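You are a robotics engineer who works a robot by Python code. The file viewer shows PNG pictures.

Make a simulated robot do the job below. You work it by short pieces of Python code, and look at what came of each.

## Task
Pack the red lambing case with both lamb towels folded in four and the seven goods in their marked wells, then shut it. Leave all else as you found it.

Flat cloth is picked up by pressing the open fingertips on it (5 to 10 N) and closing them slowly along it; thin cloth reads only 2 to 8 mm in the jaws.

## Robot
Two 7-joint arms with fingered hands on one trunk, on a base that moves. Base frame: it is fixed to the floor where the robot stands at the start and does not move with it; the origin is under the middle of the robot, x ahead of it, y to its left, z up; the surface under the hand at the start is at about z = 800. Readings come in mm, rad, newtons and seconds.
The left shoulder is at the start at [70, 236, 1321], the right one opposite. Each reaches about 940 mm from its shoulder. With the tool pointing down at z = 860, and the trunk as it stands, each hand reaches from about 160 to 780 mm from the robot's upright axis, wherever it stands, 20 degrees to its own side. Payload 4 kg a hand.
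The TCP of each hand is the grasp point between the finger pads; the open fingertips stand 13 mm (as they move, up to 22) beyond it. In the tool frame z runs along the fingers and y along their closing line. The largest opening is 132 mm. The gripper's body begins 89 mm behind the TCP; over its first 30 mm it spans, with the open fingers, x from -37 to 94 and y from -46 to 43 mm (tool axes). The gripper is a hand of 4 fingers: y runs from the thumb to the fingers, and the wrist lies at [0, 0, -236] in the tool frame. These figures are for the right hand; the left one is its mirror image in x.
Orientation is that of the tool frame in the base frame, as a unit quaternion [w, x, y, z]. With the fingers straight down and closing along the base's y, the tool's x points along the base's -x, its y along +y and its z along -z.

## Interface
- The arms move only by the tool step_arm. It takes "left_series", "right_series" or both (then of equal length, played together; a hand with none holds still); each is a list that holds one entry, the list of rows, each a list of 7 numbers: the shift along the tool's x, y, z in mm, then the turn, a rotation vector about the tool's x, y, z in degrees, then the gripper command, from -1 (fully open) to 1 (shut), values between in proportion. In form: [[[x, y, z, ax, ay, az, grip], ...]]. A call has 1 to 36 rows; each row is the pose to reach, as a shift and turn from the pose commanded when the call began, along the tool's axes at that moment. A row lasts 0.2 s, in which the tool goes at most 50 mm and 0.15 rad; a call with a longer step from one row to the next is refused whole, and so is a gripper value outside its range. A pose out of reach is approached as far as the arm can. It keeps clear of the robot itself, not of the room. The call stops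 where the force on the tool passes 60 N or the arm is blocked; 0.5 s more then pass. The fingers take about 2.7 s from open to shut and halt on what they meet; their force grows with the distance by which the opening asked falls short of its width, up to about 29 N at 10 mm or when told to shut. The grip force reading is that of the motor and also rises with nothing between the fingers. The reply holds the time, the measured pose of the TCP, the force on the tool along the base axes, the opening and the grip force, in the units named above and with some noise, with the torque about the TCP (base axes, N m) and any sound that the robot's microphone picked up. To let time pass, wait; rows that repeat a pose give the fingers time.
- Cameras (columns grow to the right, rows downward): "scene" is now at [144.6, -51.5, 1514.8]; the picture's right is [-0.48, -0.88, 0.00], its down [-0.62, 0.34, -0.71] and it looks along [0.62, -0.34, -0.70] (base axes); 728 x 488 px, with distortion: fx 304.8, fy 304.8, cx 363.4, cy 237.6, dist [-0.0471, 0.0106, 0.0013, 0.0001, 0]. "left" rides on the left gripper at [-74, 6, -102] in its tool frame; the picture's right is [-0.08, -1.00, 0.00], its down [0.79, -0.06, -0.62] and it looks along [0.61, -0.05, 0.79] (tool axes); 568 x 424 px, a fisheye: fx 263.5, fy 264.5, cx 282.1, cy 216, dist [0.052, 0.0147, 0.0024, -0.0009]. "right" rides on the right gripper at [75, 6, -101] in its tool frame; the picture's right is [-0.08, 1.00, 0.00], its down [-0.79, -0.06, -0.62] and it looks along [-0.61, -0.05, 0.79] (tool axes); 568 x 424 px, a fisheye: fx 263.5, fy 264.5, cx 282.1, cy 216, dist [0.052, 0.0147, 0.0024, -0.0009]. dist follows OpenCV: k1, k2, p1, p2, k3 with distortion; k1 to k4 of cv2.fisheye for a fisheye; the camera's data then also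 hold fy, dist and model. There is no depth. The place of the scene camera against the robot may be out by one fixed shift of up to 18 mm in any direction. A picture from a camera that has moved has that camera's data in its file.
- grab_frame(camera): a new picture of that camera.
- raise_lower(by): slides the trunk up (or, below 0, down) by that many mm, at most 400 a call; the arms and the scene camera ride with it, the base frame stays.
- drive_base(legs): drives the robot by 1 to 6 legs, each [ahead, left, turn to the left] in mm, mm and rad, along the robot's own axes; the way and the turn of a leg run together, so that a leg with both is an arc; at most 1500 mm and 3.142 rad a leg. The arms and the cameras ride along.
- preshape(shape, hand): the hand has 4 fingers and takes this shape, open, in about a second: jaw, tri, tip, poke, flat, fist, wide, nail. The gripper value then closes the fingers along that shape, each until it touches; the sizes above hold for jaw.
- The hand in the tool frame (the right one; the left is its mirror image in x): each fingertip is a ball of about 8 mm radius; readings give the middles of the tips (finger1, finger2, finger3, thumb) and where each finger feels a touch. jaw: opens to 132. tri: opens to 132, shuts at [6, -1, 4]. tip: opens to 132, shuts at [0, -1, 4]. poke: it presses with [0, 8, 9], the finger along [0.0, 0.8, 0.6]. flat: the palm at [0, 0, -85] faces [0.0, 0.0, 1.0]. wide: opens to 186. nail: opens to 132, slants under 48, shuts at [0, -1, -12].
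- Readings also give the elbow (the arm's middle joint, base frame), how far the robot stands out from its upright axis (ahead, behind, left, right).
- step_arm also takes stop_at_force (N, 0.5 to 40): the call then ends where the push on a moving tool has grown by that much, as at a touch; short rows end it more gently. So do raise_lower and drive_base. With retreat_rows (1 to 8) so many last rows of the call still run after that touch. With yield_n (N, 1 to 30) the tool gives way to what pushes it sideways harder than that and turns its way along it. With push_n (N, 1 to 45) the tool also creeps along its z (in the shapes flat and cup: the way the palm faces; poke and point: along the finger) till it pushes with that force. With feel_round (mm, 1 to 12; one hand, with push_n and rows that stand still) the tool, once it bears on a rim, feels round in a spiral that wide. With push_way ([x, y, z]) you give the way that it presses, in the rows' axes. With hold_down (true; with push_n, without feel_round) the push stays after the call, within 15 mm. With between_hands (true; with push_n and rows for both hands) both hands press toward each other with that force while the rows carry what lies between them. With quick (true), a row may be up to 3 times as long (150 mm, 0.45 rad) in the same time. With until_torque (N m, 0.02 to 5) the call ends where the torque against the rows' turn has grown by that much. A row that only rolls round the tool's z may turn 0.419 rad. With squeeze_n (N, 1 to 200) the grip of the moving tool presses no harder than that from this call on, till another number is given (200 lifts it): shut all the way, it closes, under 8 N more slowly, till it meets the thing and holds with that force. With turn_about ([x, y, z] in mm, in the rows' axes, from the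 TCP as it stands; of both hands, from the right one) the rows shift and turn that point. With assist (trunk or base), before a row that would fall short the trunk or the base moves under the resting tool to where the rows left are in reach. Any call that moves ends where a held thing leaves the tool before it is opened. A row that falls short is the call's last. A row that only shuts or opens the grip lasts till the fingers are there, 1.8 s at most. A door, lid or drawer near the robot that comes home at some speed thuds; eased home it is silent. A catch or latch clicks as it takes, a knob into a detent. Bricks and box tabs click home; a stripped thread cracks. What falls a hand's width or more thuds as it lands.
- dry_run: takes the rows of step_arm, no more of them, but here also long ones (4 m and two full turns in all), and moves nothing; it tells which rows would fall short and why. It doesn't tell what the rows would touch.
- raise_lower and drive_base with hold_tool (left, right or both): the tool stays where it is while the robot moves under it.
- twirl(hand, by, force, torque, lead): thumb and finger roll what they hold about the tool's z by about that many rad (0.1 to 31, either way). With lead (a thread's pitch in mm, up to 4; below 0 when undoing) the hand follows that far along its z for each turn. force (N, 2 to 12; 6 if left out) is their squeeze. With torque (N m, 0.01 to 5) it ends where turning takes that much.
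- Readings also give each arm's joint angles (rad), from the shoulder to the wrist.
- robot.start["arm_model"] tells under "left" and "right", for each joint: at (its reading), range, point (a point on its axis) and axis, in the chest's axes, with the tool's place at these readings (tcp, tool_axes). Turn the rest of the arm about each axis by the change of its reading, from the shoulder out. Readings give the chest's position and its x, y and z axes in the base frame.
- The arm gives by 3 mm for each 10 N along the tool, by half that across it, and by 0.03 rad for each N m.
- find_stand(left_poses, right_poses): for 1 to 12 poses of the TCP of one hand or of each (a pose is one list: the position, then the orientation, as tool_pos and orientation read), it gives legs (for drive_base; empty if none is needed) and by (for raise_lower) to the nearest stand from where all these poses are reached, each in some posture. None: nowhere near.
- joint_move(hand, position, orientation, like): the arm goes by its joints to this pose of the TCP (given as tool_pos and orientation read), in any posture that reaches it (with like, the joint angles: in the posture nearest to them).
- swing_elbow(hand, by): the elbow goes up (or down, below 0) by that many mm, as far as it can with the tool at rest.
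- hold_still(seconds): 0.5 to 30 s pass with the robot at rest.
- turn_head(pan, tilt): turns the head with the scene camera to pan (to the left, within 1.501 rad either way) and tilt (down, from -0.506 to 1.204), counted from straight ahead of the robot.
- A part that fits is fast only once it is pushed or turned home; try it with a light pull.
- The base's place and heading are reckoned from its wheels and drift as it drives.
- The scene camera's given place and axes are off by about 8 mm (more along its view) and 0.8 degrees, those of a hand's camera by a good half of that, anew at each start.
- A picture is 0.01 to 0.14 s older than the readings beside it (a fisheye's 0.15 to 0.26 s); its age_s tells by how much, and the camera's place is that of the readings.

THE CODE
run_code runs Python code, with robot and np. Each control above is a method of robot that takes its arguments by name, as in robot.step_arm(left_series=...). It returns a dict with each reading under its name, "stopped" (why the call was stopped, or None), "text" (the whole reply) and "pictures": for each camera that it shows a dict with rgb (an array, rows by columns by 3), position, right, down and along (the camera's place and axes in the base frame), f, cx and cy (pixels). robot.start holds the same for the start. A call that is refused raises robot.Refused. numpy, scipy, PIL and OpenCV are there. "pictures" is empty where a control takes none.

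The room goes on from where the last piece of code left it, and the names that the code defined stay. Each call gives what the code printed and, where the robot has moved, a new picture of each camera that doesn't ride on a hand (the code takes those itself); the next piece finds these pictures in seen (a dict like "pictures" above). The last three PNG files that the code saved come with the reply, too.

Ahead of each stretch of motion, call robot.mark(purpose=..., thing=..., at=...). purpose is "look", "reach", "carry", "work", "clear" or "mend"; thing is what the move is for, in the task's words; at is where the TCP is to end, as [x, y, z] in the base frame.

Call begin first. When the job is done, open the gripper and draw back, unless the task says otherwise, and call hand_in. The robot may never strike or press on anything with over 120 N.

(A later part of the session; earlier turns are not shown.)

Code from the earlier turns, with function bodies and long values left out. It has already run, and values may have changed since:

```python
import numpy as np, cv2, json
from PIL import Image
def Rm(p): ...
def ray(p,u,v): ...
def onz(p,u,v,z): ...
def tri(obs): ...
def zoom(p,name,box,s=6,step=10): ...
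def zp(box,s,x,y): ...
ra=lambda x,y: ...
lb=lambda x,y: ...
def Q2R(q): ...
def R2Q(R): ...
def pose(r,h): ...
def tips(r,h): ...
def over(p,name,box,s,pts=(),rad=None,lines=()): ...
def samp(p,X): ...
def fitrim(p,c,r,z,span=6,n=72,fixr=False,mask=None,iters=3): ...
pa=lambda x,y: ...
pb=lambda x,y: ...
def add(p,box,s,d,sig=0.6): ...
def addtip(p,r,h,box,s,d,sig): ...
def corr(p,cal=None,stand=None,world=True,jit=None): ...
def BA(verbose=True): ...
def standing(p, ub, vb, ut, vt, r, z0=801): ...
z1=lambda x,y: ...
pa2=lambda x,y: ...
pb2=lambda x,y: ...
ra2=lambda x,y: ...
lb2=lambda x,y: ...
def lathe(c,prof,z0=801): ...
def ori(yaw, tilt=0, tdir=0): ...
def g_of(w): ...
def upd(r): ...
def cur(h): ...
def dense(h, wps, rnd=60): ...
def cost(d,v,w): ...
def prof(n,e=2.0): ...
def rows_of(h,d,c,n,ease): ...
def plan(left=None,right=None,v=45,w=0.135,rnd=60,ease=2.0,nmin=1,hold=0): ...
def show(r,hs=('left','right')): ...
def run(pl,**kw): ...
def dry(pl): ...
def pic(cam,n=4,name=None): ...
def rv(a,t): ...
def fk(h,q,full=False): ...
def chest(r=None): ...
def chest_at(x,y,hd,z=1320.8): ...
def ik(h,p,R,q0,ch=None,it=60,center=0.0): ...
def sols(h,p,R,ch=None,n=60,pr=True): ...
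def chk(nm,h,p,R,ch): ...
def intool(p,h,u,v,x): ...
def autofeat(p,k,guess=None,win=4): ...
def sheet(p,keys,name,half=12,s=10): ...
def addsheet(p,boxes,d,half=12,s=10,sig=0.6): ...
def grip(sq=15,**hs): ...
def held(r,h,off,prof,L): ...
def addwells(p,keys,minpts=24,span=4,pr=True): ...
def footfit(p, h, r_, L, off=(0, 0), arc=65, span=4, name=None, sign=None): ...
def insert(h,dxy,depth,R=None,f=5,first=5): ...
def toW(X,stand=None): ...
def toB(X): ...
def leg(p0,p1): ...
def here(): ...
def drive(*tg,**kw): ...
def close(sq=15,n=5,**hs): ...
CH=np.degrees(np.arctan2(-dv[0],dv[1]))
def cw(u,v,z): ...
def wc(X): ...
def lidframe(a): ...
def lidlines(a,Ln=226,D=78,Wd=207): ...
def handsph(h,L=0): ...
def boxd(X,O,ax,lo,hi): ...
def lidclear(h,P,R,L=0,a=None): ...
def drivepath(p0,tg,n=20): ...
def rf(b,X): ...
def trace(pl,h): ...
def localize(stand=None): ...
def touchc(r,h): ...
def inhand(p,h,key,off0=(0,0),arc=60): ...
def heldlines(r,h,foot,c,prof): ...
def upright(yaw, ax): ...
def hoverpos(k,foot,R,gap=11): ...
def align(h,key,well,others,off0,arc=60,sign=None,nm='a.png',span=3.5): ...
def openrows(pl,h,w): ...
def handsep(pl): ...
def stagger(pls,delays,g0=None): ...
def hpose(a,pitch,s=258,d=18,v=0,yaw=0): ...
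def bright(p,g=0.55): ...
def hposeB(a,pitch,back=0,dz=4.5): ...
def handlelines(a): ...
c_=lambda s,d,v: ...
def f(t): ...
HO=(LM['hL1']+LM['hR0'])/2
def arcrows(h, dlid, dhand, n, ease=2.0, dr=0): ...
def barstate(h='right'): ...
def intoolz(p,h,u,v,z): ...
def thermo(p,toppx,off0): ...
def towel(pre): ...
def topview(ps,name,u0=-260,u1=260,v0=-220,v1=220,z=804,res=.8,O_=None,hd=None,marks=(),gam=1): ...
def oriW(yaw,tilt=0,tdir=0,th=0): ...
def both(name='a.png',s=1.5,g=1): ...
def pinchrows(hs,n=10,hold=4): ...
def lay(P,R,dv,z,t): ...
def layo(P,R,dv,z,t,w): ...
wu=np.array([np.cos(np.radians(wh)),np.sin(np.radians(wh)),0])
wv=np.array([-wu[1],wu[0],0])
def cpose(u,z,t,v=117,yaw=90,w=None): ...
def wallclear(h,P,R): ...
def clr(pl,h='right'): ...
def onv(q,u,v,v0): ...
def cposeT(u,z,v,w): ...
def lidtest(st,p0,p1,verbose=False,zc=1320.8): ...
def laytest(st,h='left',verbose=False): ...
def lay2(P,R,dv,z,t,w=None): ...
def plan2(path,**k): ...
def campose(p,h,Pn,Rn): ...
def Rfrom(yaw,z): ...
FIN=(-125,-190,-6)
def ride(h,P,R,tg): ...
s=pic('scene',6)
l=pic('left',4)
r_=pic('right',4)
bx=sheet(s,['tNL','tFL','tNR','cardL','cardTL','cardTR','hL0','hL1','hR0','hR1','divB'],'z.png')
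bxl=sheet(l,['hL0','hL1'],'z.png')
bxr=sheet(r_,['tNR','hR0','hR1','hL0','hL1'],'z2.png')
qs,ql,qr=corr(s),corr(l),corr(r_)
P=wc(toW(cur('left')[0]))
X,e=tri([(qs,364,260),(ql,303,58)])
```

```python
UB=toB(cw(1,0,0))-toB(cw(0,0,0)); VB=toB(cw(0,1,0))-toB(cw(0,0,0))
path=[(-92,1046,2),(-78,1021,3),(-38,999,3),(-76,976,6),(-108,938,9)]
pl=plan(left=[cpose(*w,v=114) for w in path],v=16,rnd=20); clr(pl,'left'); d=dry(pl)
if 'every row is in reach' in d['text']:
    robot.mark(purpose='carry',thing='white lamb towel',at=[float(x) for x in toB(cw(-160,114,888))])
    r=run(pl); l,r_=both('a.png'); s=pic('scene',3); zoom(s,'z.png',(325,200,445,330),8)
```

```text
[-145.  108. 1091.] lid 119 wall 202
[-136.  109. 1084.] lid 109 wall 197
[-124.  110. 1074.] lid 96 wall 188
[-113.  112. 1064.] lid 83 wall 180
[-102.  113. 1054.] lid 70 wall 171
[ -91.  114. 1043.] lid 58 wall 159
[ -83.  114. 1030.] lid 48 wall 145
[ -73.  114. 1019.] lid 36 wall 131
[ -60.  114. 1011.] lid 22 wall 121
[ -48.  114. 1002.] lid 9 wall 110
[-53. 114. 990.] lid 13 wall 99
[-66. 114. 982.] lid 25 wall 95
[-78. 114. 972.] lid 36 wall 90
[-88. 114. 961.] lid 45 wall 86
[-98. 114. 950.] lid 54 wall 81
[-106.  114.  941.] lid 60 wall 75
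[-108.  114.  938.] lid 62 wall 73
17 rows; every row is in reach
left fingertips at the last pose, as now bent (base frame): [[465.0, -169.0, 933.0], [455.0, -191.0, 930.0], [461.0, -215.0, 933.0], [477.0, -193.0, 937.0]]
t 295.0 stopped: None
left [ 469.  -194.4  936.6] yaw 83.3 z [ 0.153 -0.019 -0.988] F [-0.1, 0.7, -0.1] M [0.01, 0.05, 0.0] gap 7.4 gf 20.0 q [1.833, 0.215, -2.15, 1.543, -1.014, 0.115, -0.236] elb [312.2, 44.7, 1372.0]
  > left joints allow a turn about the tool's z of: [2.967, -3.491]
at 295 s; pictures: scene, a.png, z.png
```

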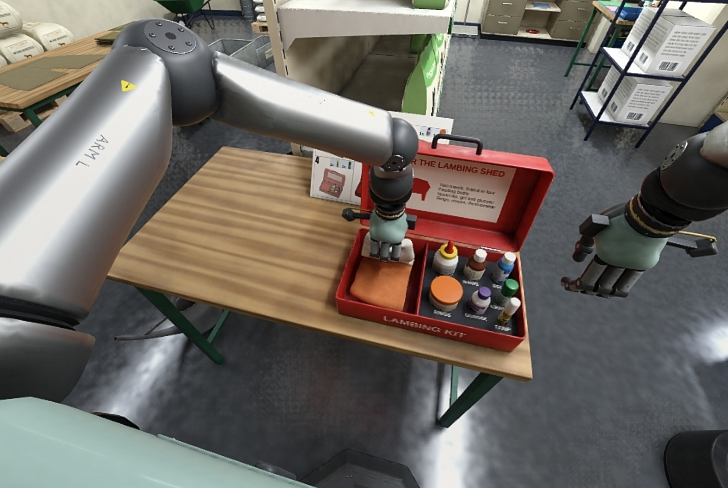

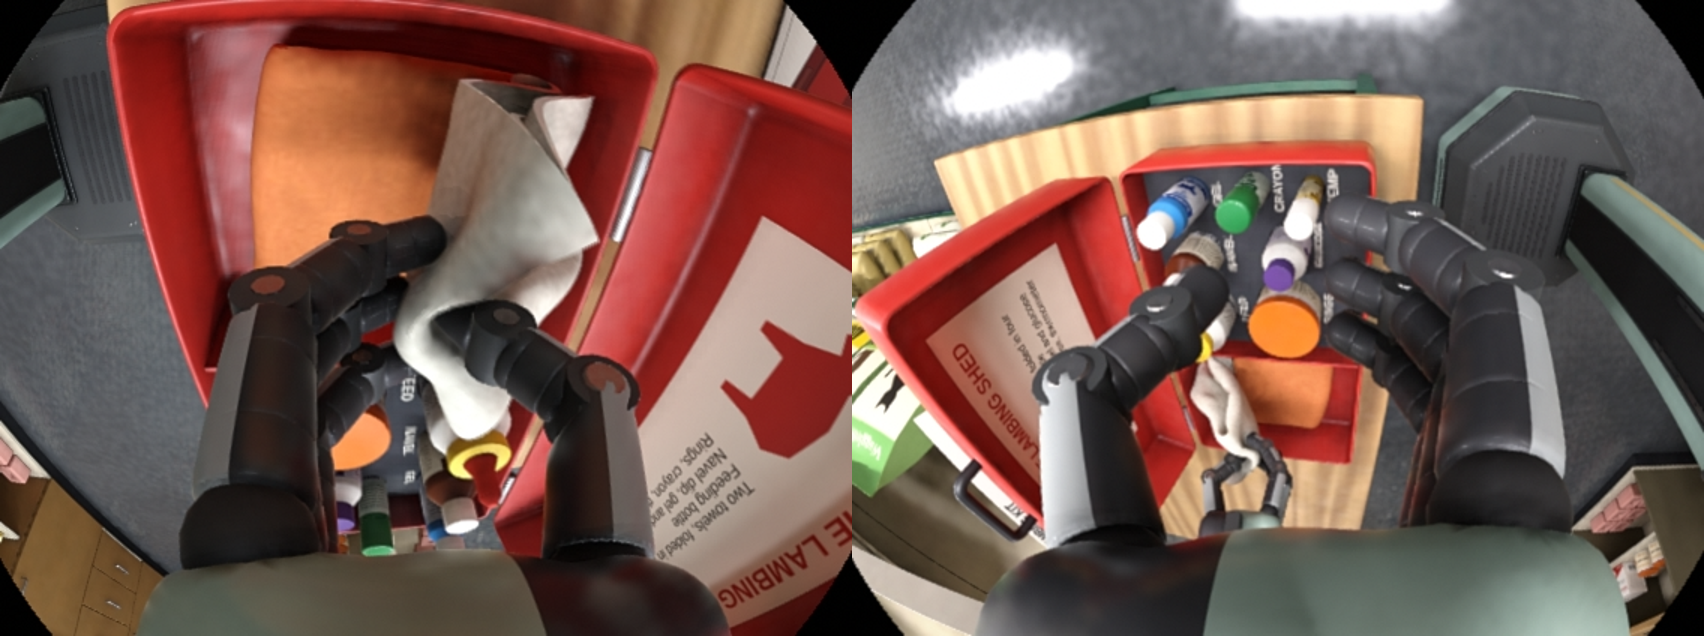

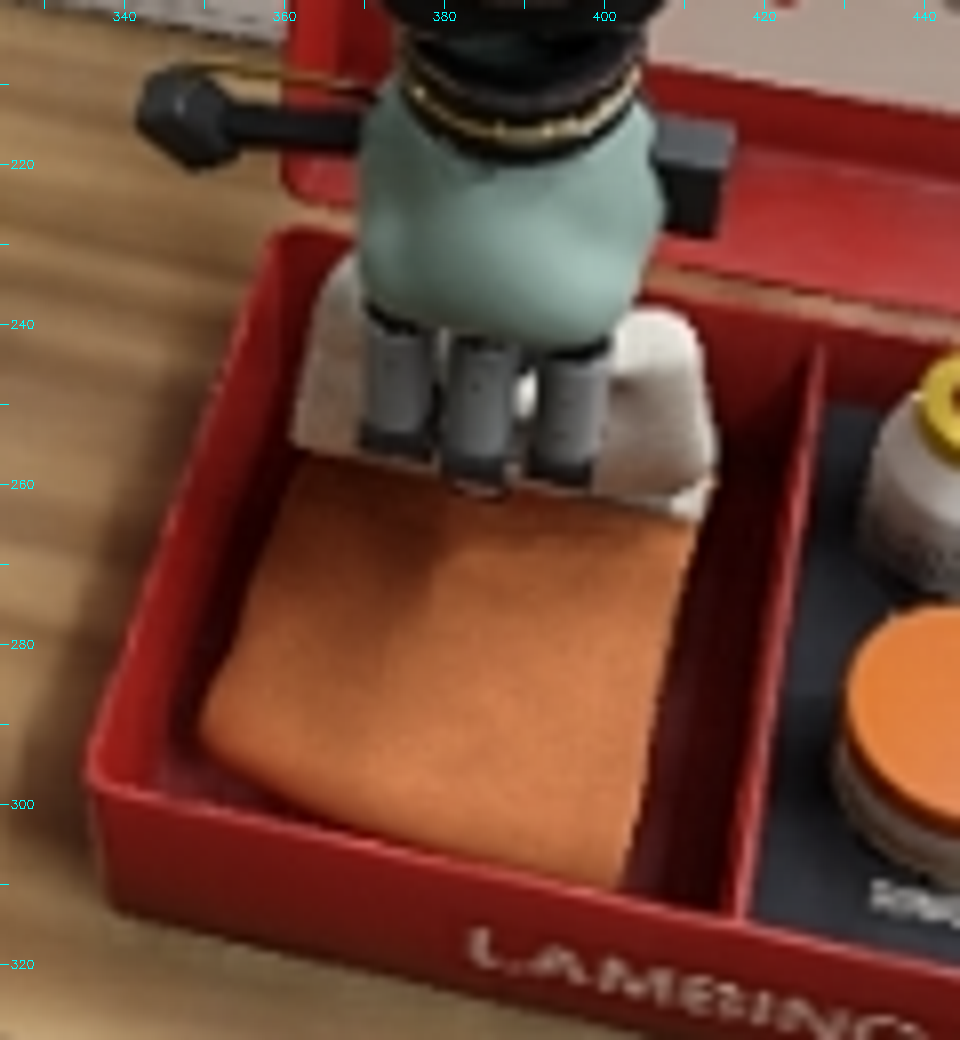

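```python
l=pic('left',6); r_=pic('right',6); s=pic('scene',6)
zoom(l,'a.png',(280,30,430,130),9); zoom(r_,'g.png',(210,230,290,320),10)
qs,ql,qr=corr(s),corr(l),corr(r_)
for nm,u,v,z in(('top corner',395,65,850),('top corner',395,65,835),('bottom belly',306,53,835),('bottom end',355,57,828)): print(nm,wc(onz(ql,u,v,z)).round())
```

```text
top corner [-16. 181. 850.]
top corner [ -7. 181. 835.]
bottom belly [-83. 178. 835.]
bottom end [-41. 180. 828.]
at 295 s; pictures: a.png, g.png
```

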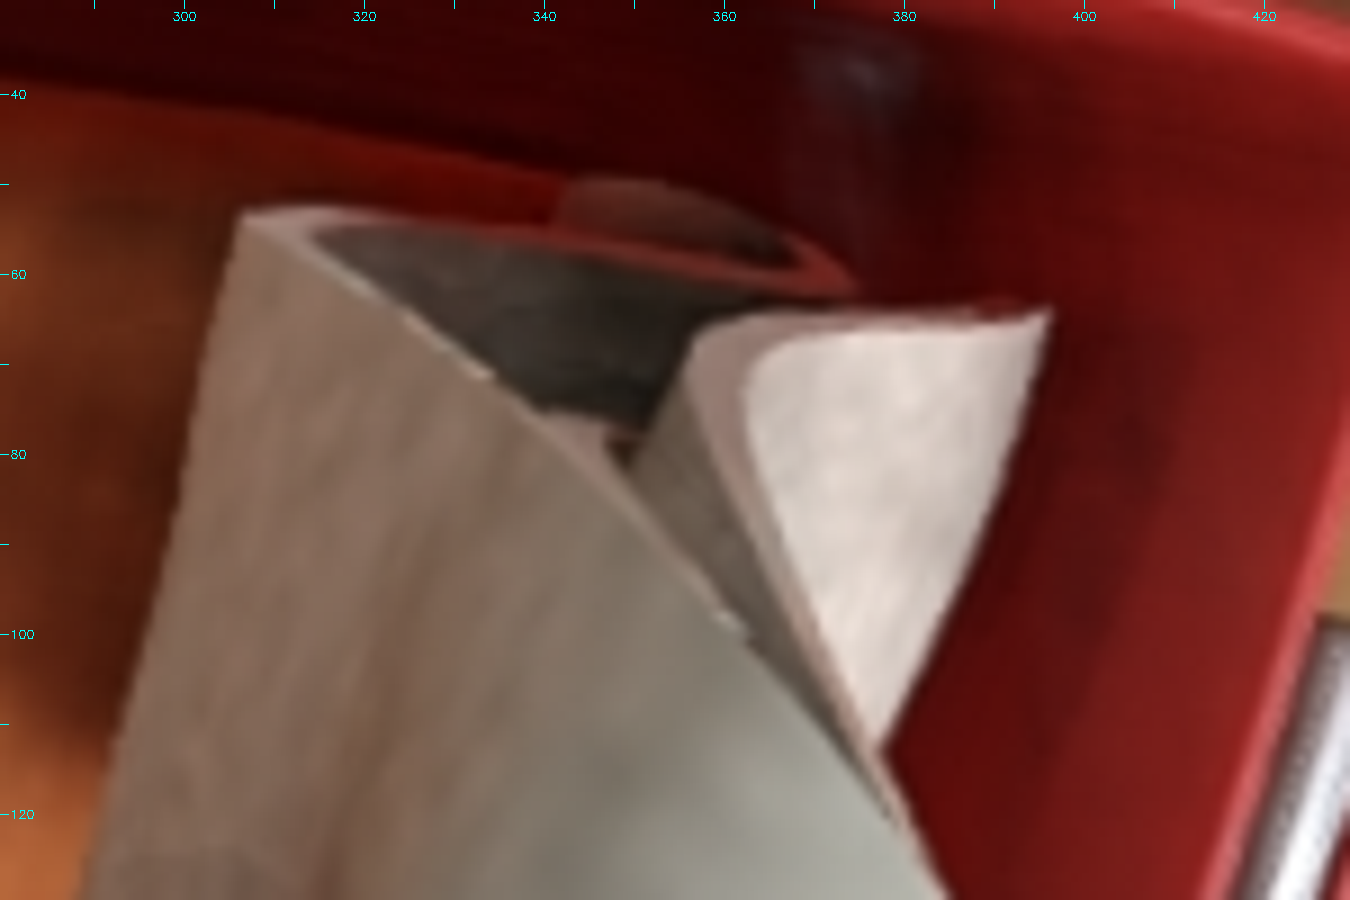

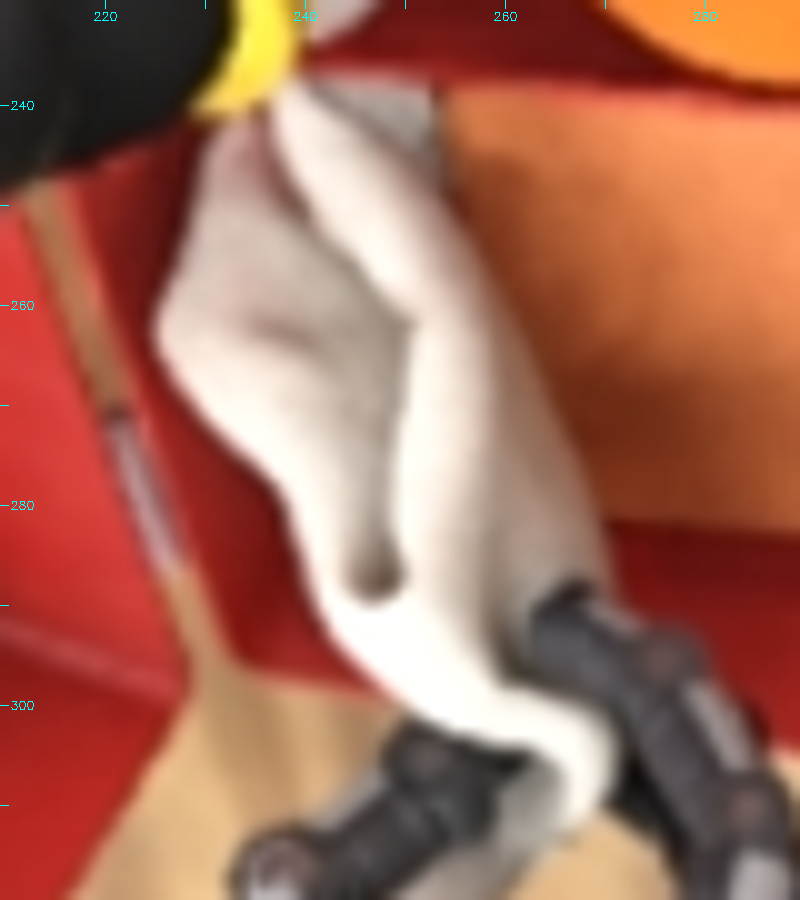

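```python
pl=plan(left=[cpose(-80,988,8,v=114),cpose(-54,1013,8,v=114)],v=16,rnd=20); d=dry(pl)
robot.mark(purpose='mend',thing='white lamb towel',at=[float(x) for x in toB(cw(-54,114,1013))])
r=run(pl); l=pic('left',4); r_=pic('right',4); s=pic('scene',4)
zoom(l,'a.png',(250,30,430,170),7); zoom(r_,'g.png',(200,225,290,350),8); zoom(s,'z.png',(340,190,440,290),9)
```

```text
8 rows; every row is in reach
left fingertips at the last pose, as now bent (base frame): [[518.0, -174.0, 1010.0], [508.0, -196.0, 1007.0], [513.0, -219.0, 1010.0], [530.0, -198.0, 1013.0]]
t 297.6 stopped: None
left [ 521.6 -198.2 1014.2] yaw 83.3 z [ 0.137 -0.019 -0.99 ] F [0.4, -0.3, 0.0] M [0.01, 0.02, -0.02] gap 7.4 gf 20.1 q [1.925, 0.159, -2.129, 1.321, -1.103, 0.328, -0.387] elb [301.0, 26.9, 1405.0]
  > left joints allow a turn about the tool's z of: [2.793, -3.491]
at 298 s; pictures: scene, a.png, g.png, z.png
```

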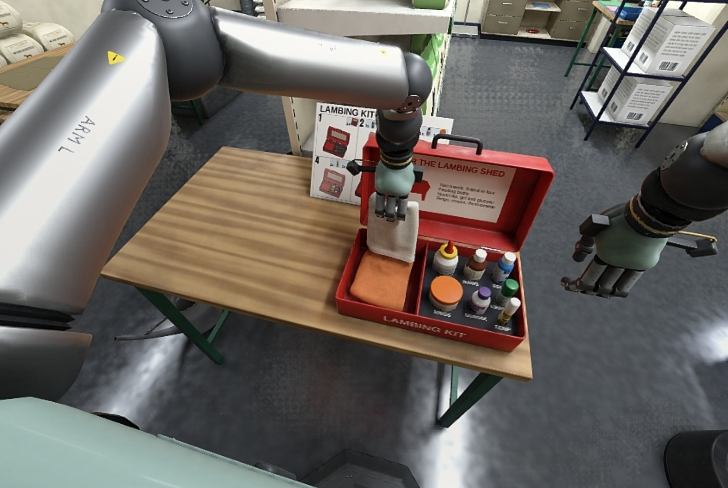

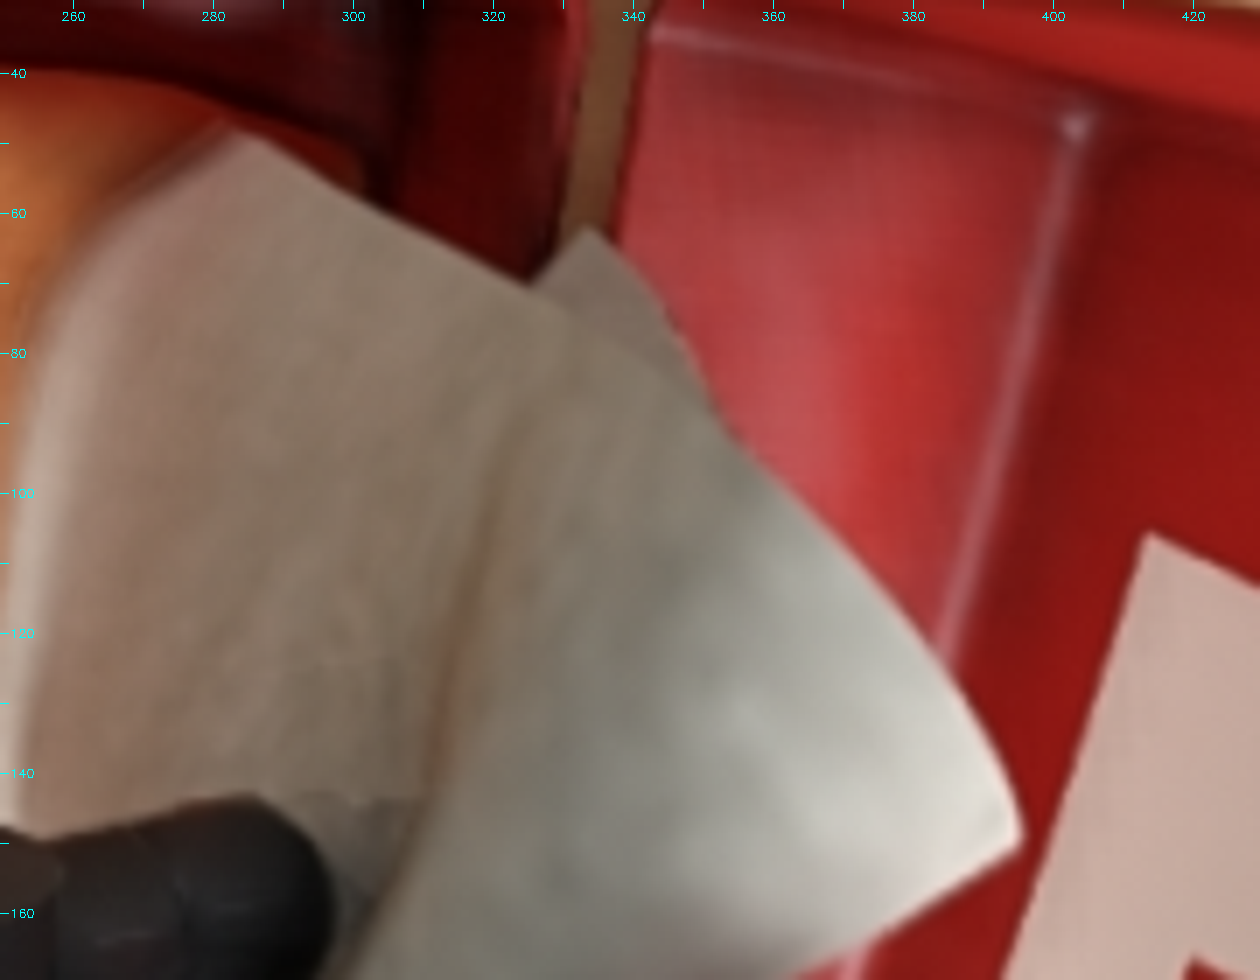

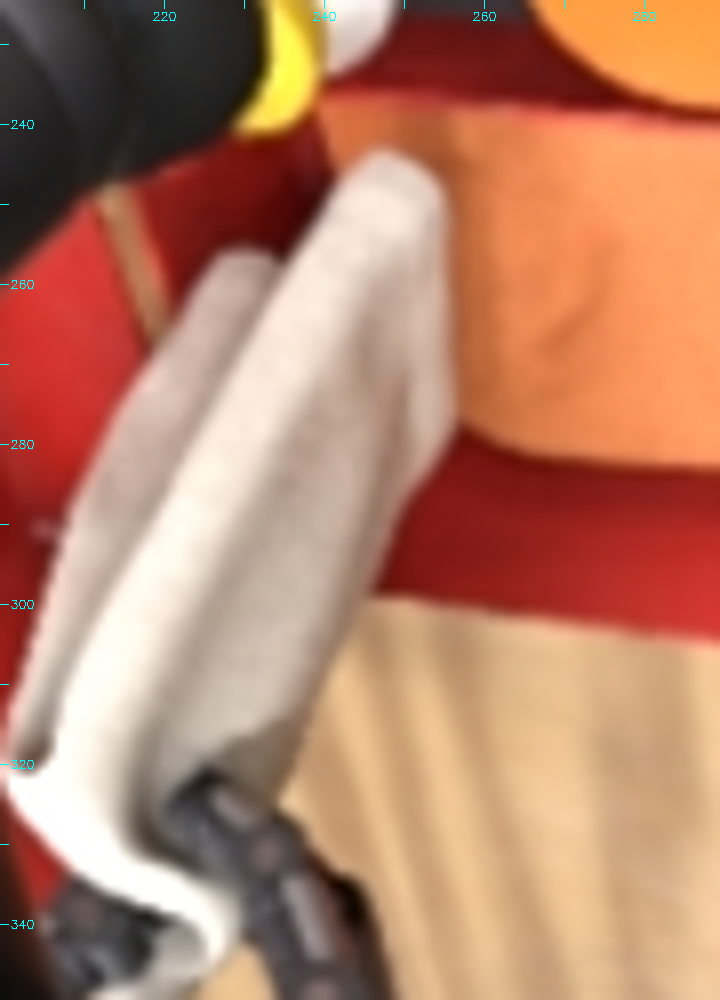

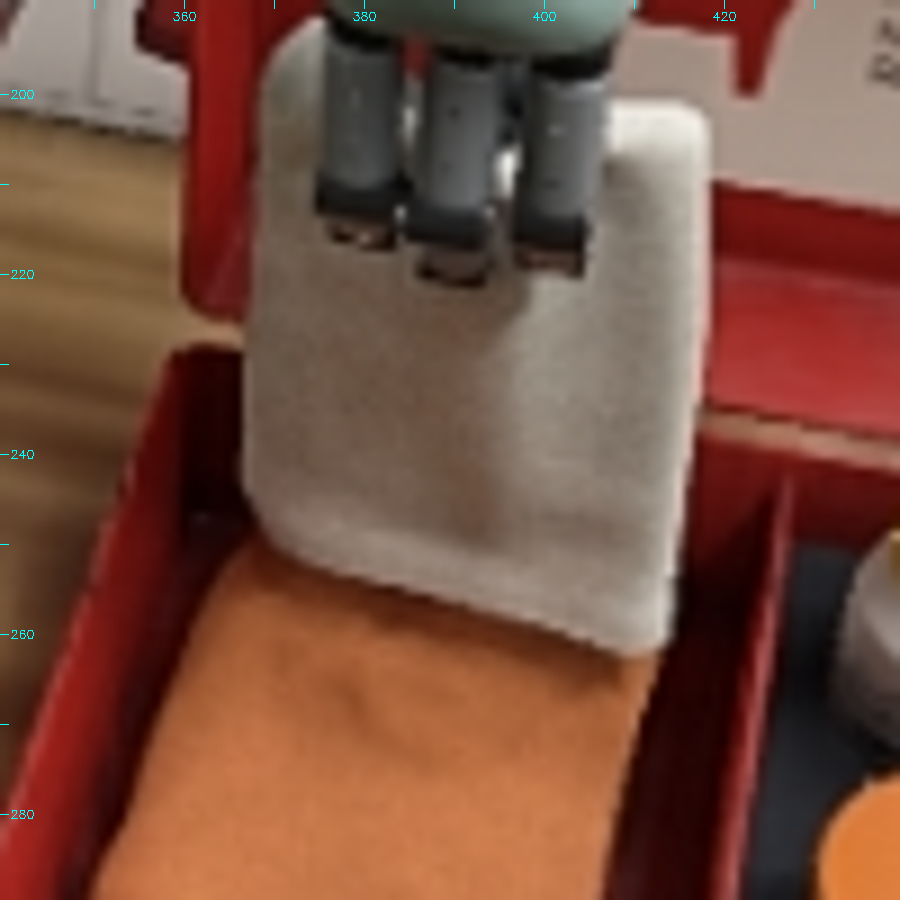

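```python
qs,ql,qr=corr(s),corr(l),corr(r_); P=wc(toW(cur('left')[0])); print(P.round())
for nm,ob in(('fold side end',[(qs,410,262),(qr,249,243.5)]),('open corner',[(qs,367,244.5),(ql,283,47)]),('hem left',[(qs,372,251.5),(qr,256,278)]),('hem left',[(qs,372,251.5),(ql,259,68)])):
    X,e=tri(ob); print(nm,wc(X).round(),e)
for v0 in(60,75): print('far end',onv(qr,230,255.5,v0).round())
print('far open corner',wc(onz(ql,334,62,865)).round())
```

```text
[ -55.  115. 1014.]
fold side end [-62.  57. 848.] [2.6, 2.6]
open corner [-40. 179. 856.] [1.0, 1.0]
hem left [-59. 160. 854.] [0.5, 0.5]
hem left [-62. 159. 858.] [0.2, 0.2]
far end [-32.  60. 884.]
far end [-24.  75. 871.]
far open corner [  7. 172. 865.]
at 298 s; pictures: none, as the robot has not moved
```

```python
path=[(-28,1003,8),(-33,995,8),(-62,990,8),(-93,978,9),(-114,953,9),(-126,930,10)]
pl=plan(left=[cpose(*w,v=114) for w in path],v=12,rnd=8); clr(pl,'left'); d=dry(pl)
if 'every row is in reach' in d['text']:
    robot.mark(purpose='carry',thing='white lamb towel',at=[float(x) for x in toB(cw(-160,114,888))])
    r=run(pl); l=pic('left',4); r_=pic('right',4); s=pic('scene',4)
    zoom(l,'a.png',(270,30,450,170),7); zoom(r_,'g.png',(210,225,300,330),9); zoom(s,'z.png',(330,210,440,310),9)
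```

```text
[ -52.  115. 1013.] lid 19 wall 124
[ -44.  115. 1010.] lid 11 wall 120
[ -33.  114. 1005.] lid -1 wall 115
[-34. 114. 996.] lid -1 wall 106
[-46. 114. 993.] lid 10 wall 103
[-58. 114. 991.] lid 21 wall 103
[-69. 114. 987.] lid 32 wall 102
[-80. 114. 983.] lid 43 wall 102
[-91. 114. 978.] lid 53 wall 101
[-100.  114.  970.] lid 60 wall 95
[-108.  114.  961.] lid 66 wall 88
[-115.  114.  951.] lid 71 wall 81
[-120.  114.  941.] lid 76 wall 74
[-125.  114.  933.] lid 79 wall 65
[-126.  114.  930.] lid 80 wall 62
15 rows; every row is in reach
left fingertips at the last pose, as now bent (base frame): [[448.0, -166.0, 925.0], [437.0, -188.0, 922.0], [443.0, -212.0, 925.0], [459.0, -191.0, 929.0]]
t 301.5 stopped: None
left [ 451.4 -189.4  928.9] yaw 83.2 z [ 0.175 -0.026 -0.984] F [0.5, -0.2, 0.3] M [-0.01, 0.07, 0.02] gap 7.4 gf 19.3 q [1.824, 0.248, -2.14, 1.641, -1.012, 0.033, -0.187] elb [309.6, 54.8, 1371.8]
  > left joints allow a turn about the tool's z of: [2.967, -3.316]
at 302 s; pictures: scene, a.png, g.png, z.png
```

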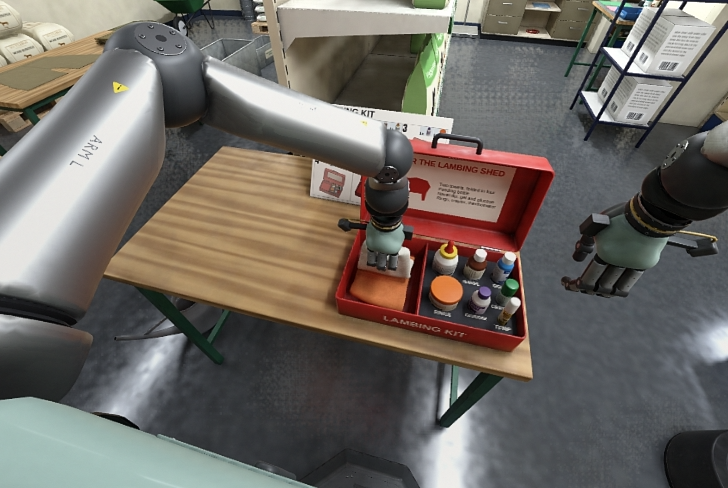

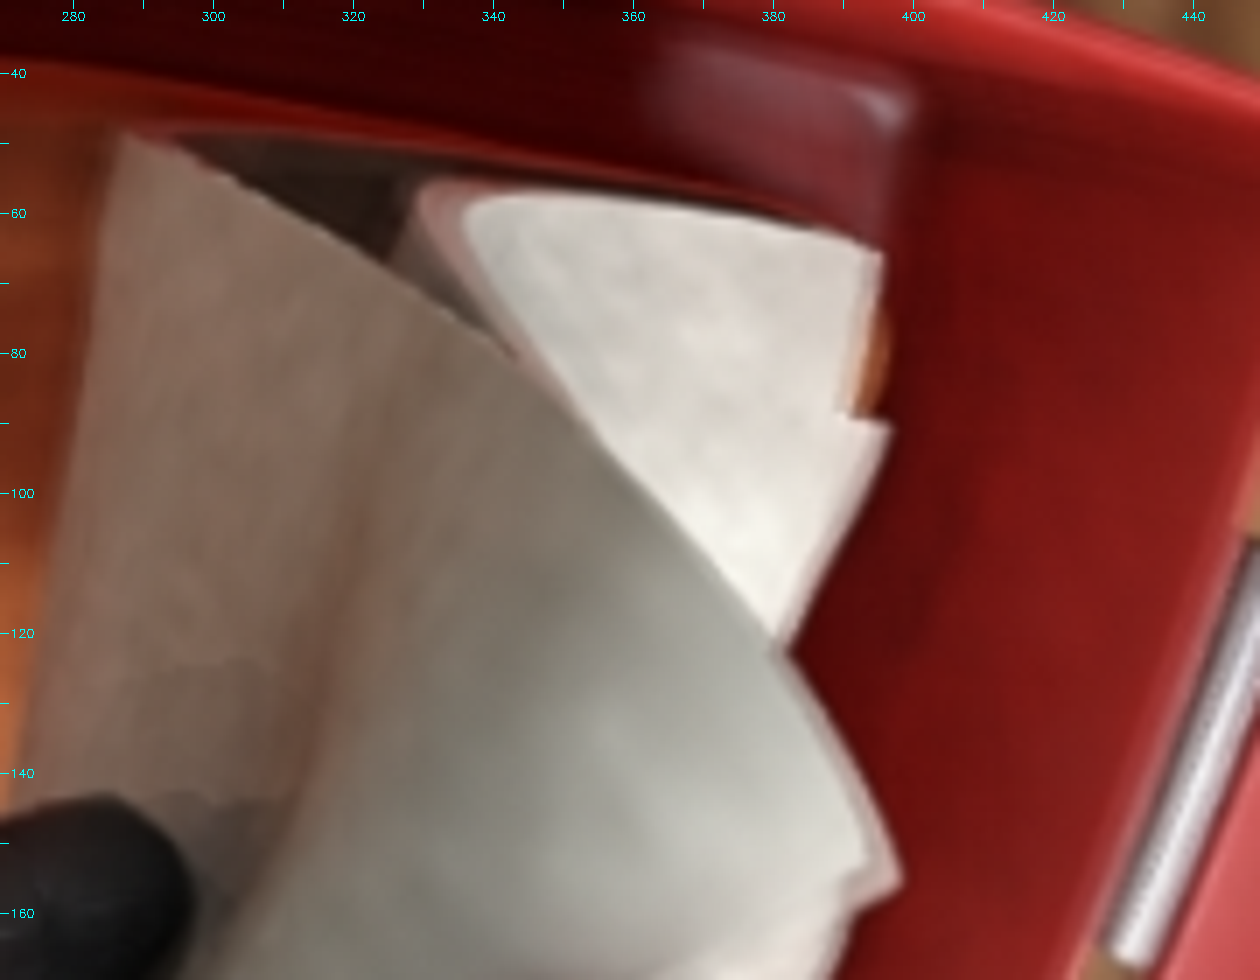

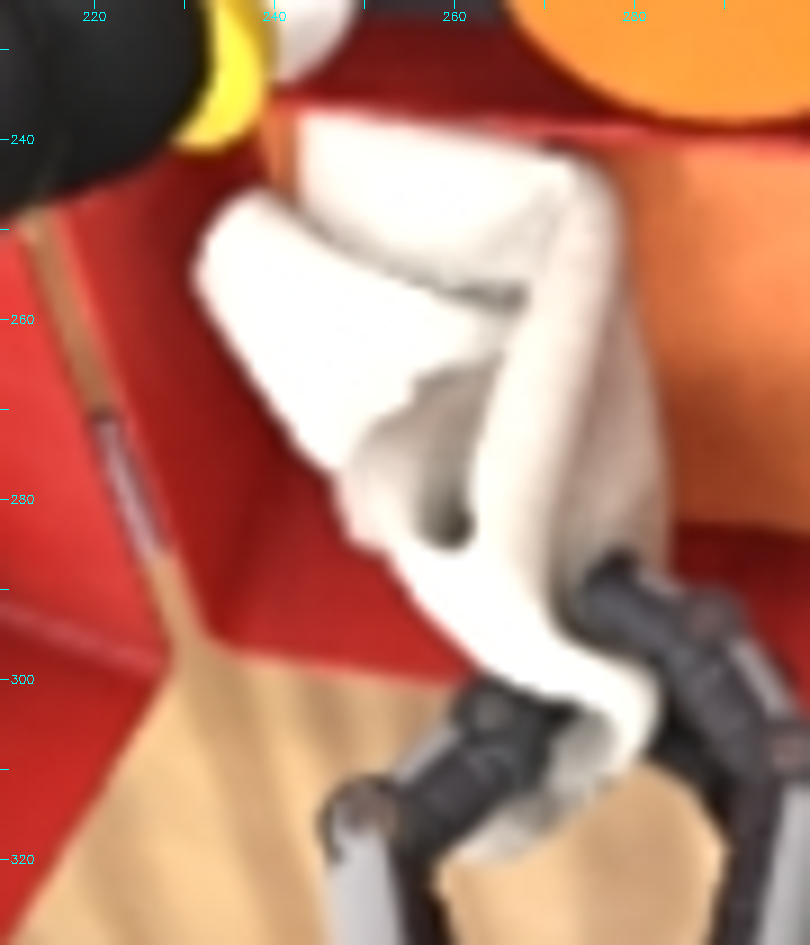

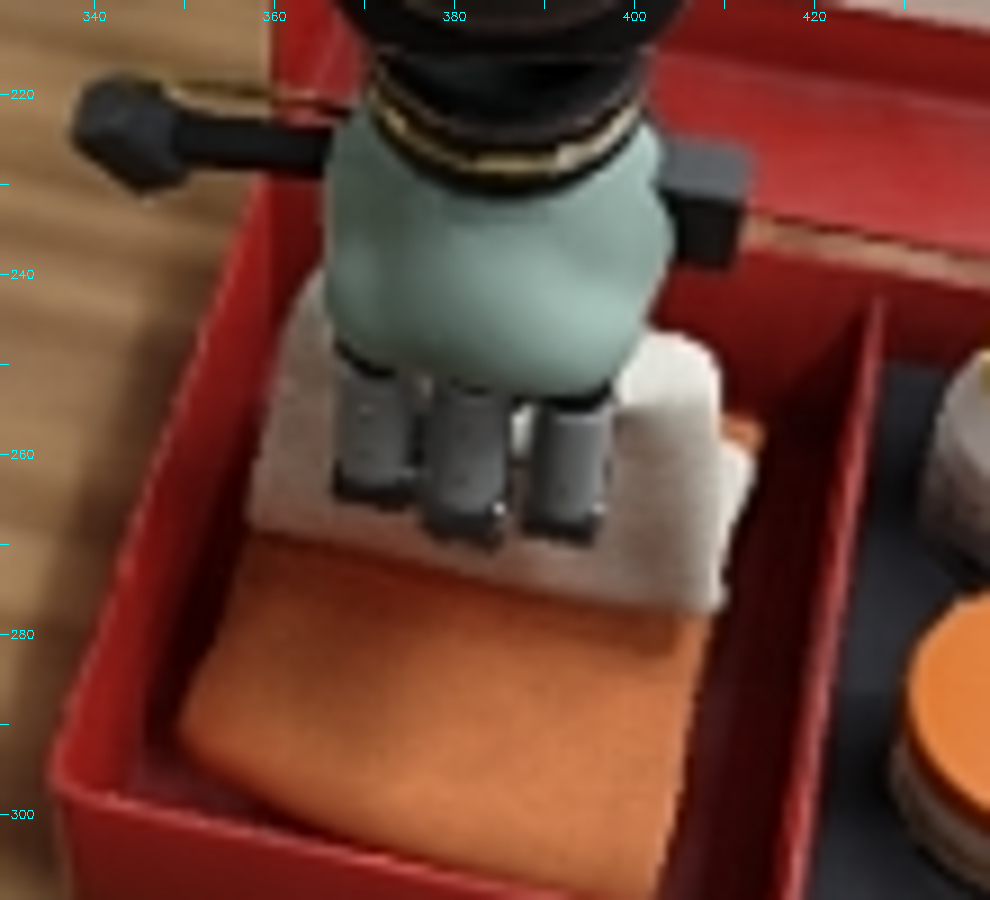

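```python
ql=corr(l); qs=corr(s); qr=corr(r_)
print('top corner',wc(onz(ql,395,66,840)).round(),'bottom right end',wc(onz(qs,413,260,830)).round())
pl=plan(left=[cpose(-148,903,10,v=114),cpose(-166,889,11,v=114)],v=14,rnd=15); clr(pl,'left')
r=run(pl); l=pic('left',4); r_=pic('right',4); s=pic('scene',4)
Image.fromarray(l['rgb']).resize((1136,848),Image.BICUBIC).save('a.png'); zoom(r_,'g.png',(220,225,320,330),9); zoom(s,'z.png',(330,210,440,320),9)
```

```text
top corner [-32. 182. 840.] bottom right end [-43.  49. 830.]
[-127.  115.  927.] lid 81 wall 59
[-133.  115.  920.] lid 85 wall 50
[-140.  114.  912.] lid 91 wall 39
[-148.  114.  904.] lid 97 wall 28
[-157.  114.  896.] lid 105 wall 16
[-164.  114.  891.] lid 111 wall 8
[-166.  114.  889.] lid 113 wall 5
t 303.5 stopped: None
left [ 410.3 -184.4  889.7] yaw 83.1 z [ 0.189 -0.021 -0.982] F [0.1, 0.6, -0.7] M [0.02, 0.01, 0.01] gap 7.4 gf 19.9 q [1.775, 0.25, -2.178, 1.756, -0.974, -0.096, -0.098] elb [315.8, 56.9, 1350.6]
  > left joints allow a turn about the tool's z of: [2.967, -3.316]
at 303 s; pictures: scene, a.png, g.png, z.png
```

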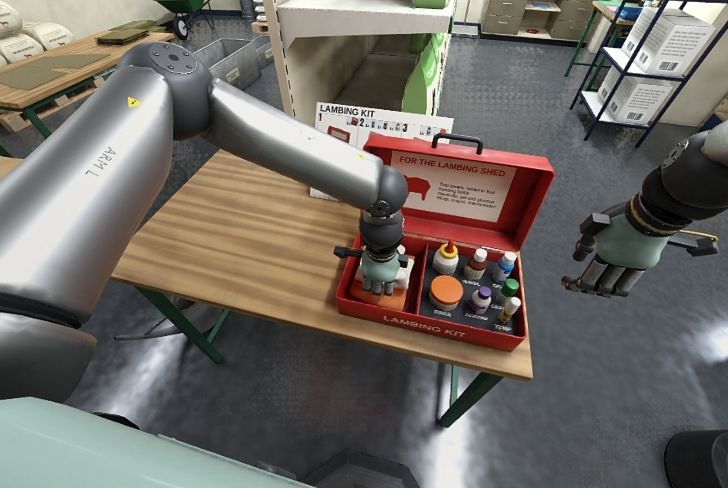

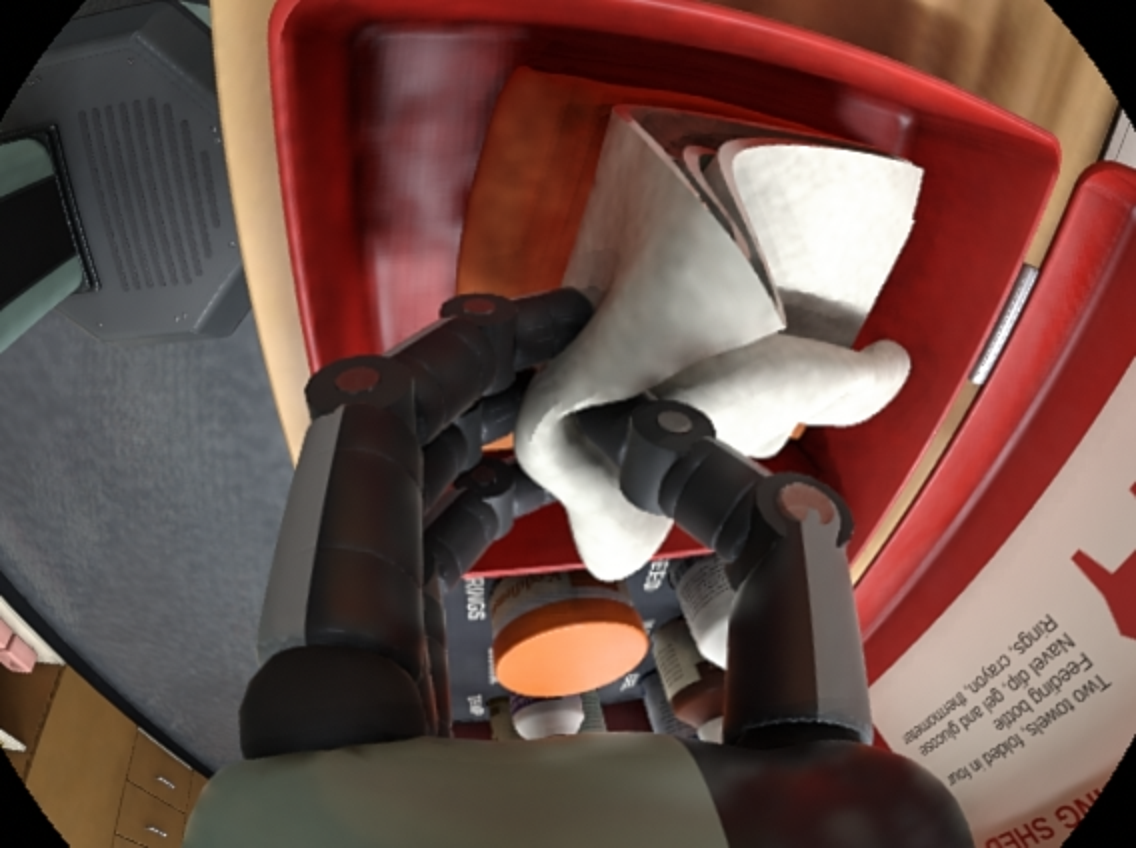

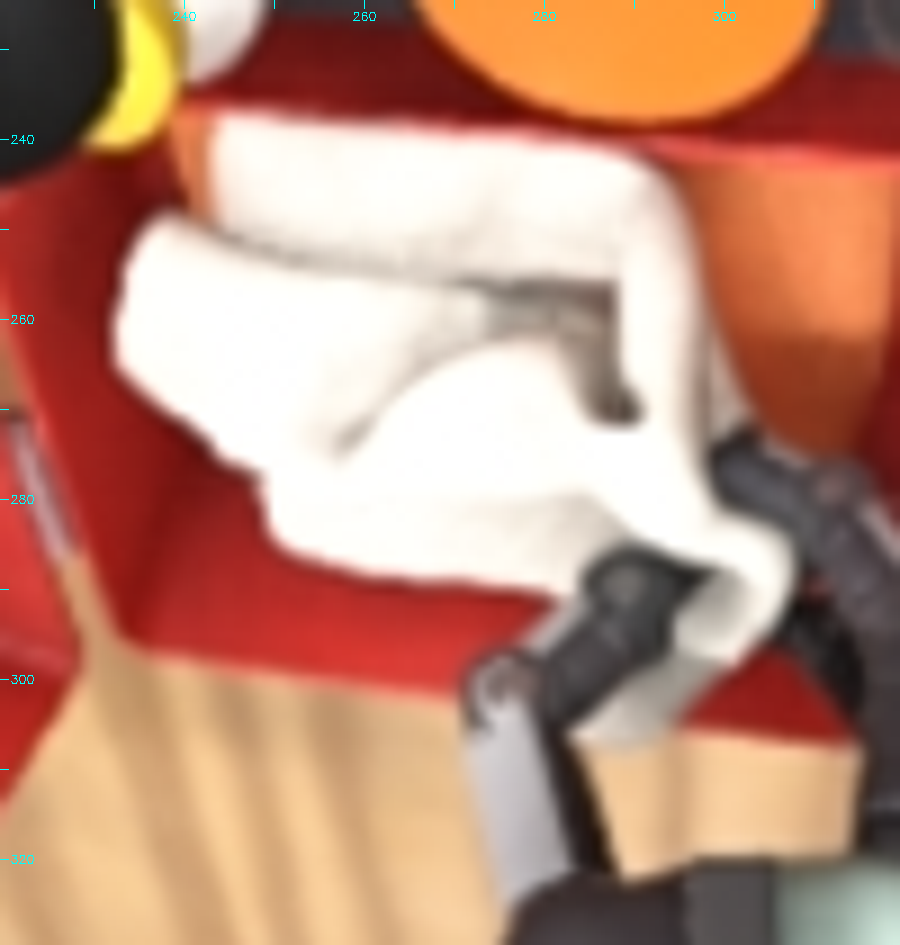

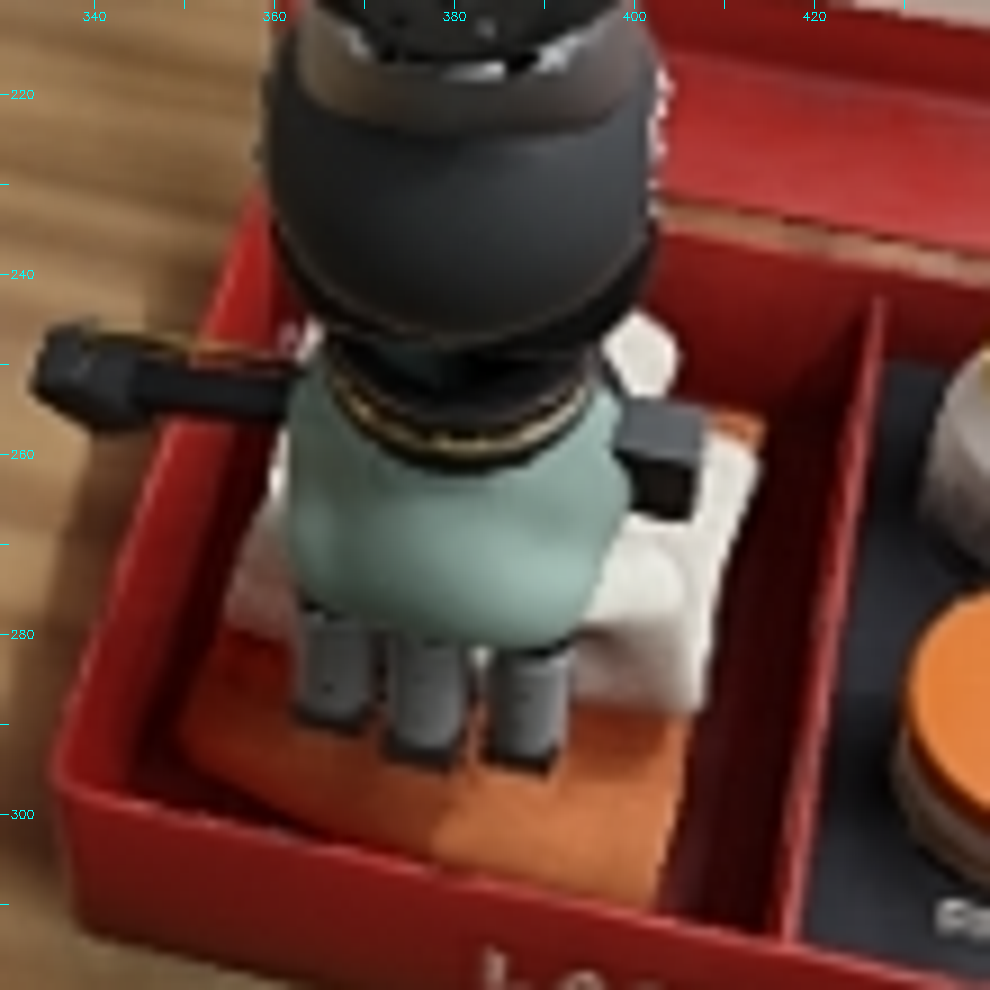

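```python
pl=plan(left=[cpose(-169,893,9,v=114,w=26),cpose(-174,900,7,v=114,w=44),cpose(-176,925,5,v=114,w=54),cpose(-170,975,2,v=112,w=54)],v=22,rnd=10); clr(pl,'left')
robot.mark(purpose='clear',thing='white lamb towel',at=[float(x) for x in toB(cw(-170,112,975))])
r=run(pl); l=pic('left',5); r_=pic('right',4); s=pic('scene',4)
Image.fromarray(l['rgb']).resize((1136,848),Image.BICUBIC).save('a.png'); zoom(r_,'g.png',(220,225,340,330),8)
topview([l,s],'t.png',-260,20,-30,240,z=842,res=.45,O_=HO,hd=CH)
```

```text
[-167.  115.  890.] lid 114 wall 4
[-168.  115.  891.] lid 114 wall 5
[-169.  114.  892.] lid 114 wall 6
[-170.  114.  894.] lid 115 wall 7
[-172.  114.  898.] lid 117 wall 11
[-175.  114.  911.] lid 120 wall 23
[-175.  114.  932.] lid 123 wall 41
[-173.  113.  954.] lid 123 wall 62
[-171.  112.  970.] lid 123 wall 78
[-170.  112.  975.] lid 123 wall 83
t 305.9 stopped: None
left [ 408.5 -190.   975.2] yaw 83.1 z [ 0.035 -0.004 -0.999] F [-0.4, -0.6, -0.9] M [-0.05, 0.01, -0.01] gap 52.3 gf 0.1 q [1.909, 0.257, -2.086, 1.702, -1.105, 0.23, -0.148] elb [304.8, 63.5, 1401.0]
  > left joints allow a turn about the tool's z of: [2.967, -3.142]
at 306 s; pictures: scene, a.png, g.png, t.png
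```

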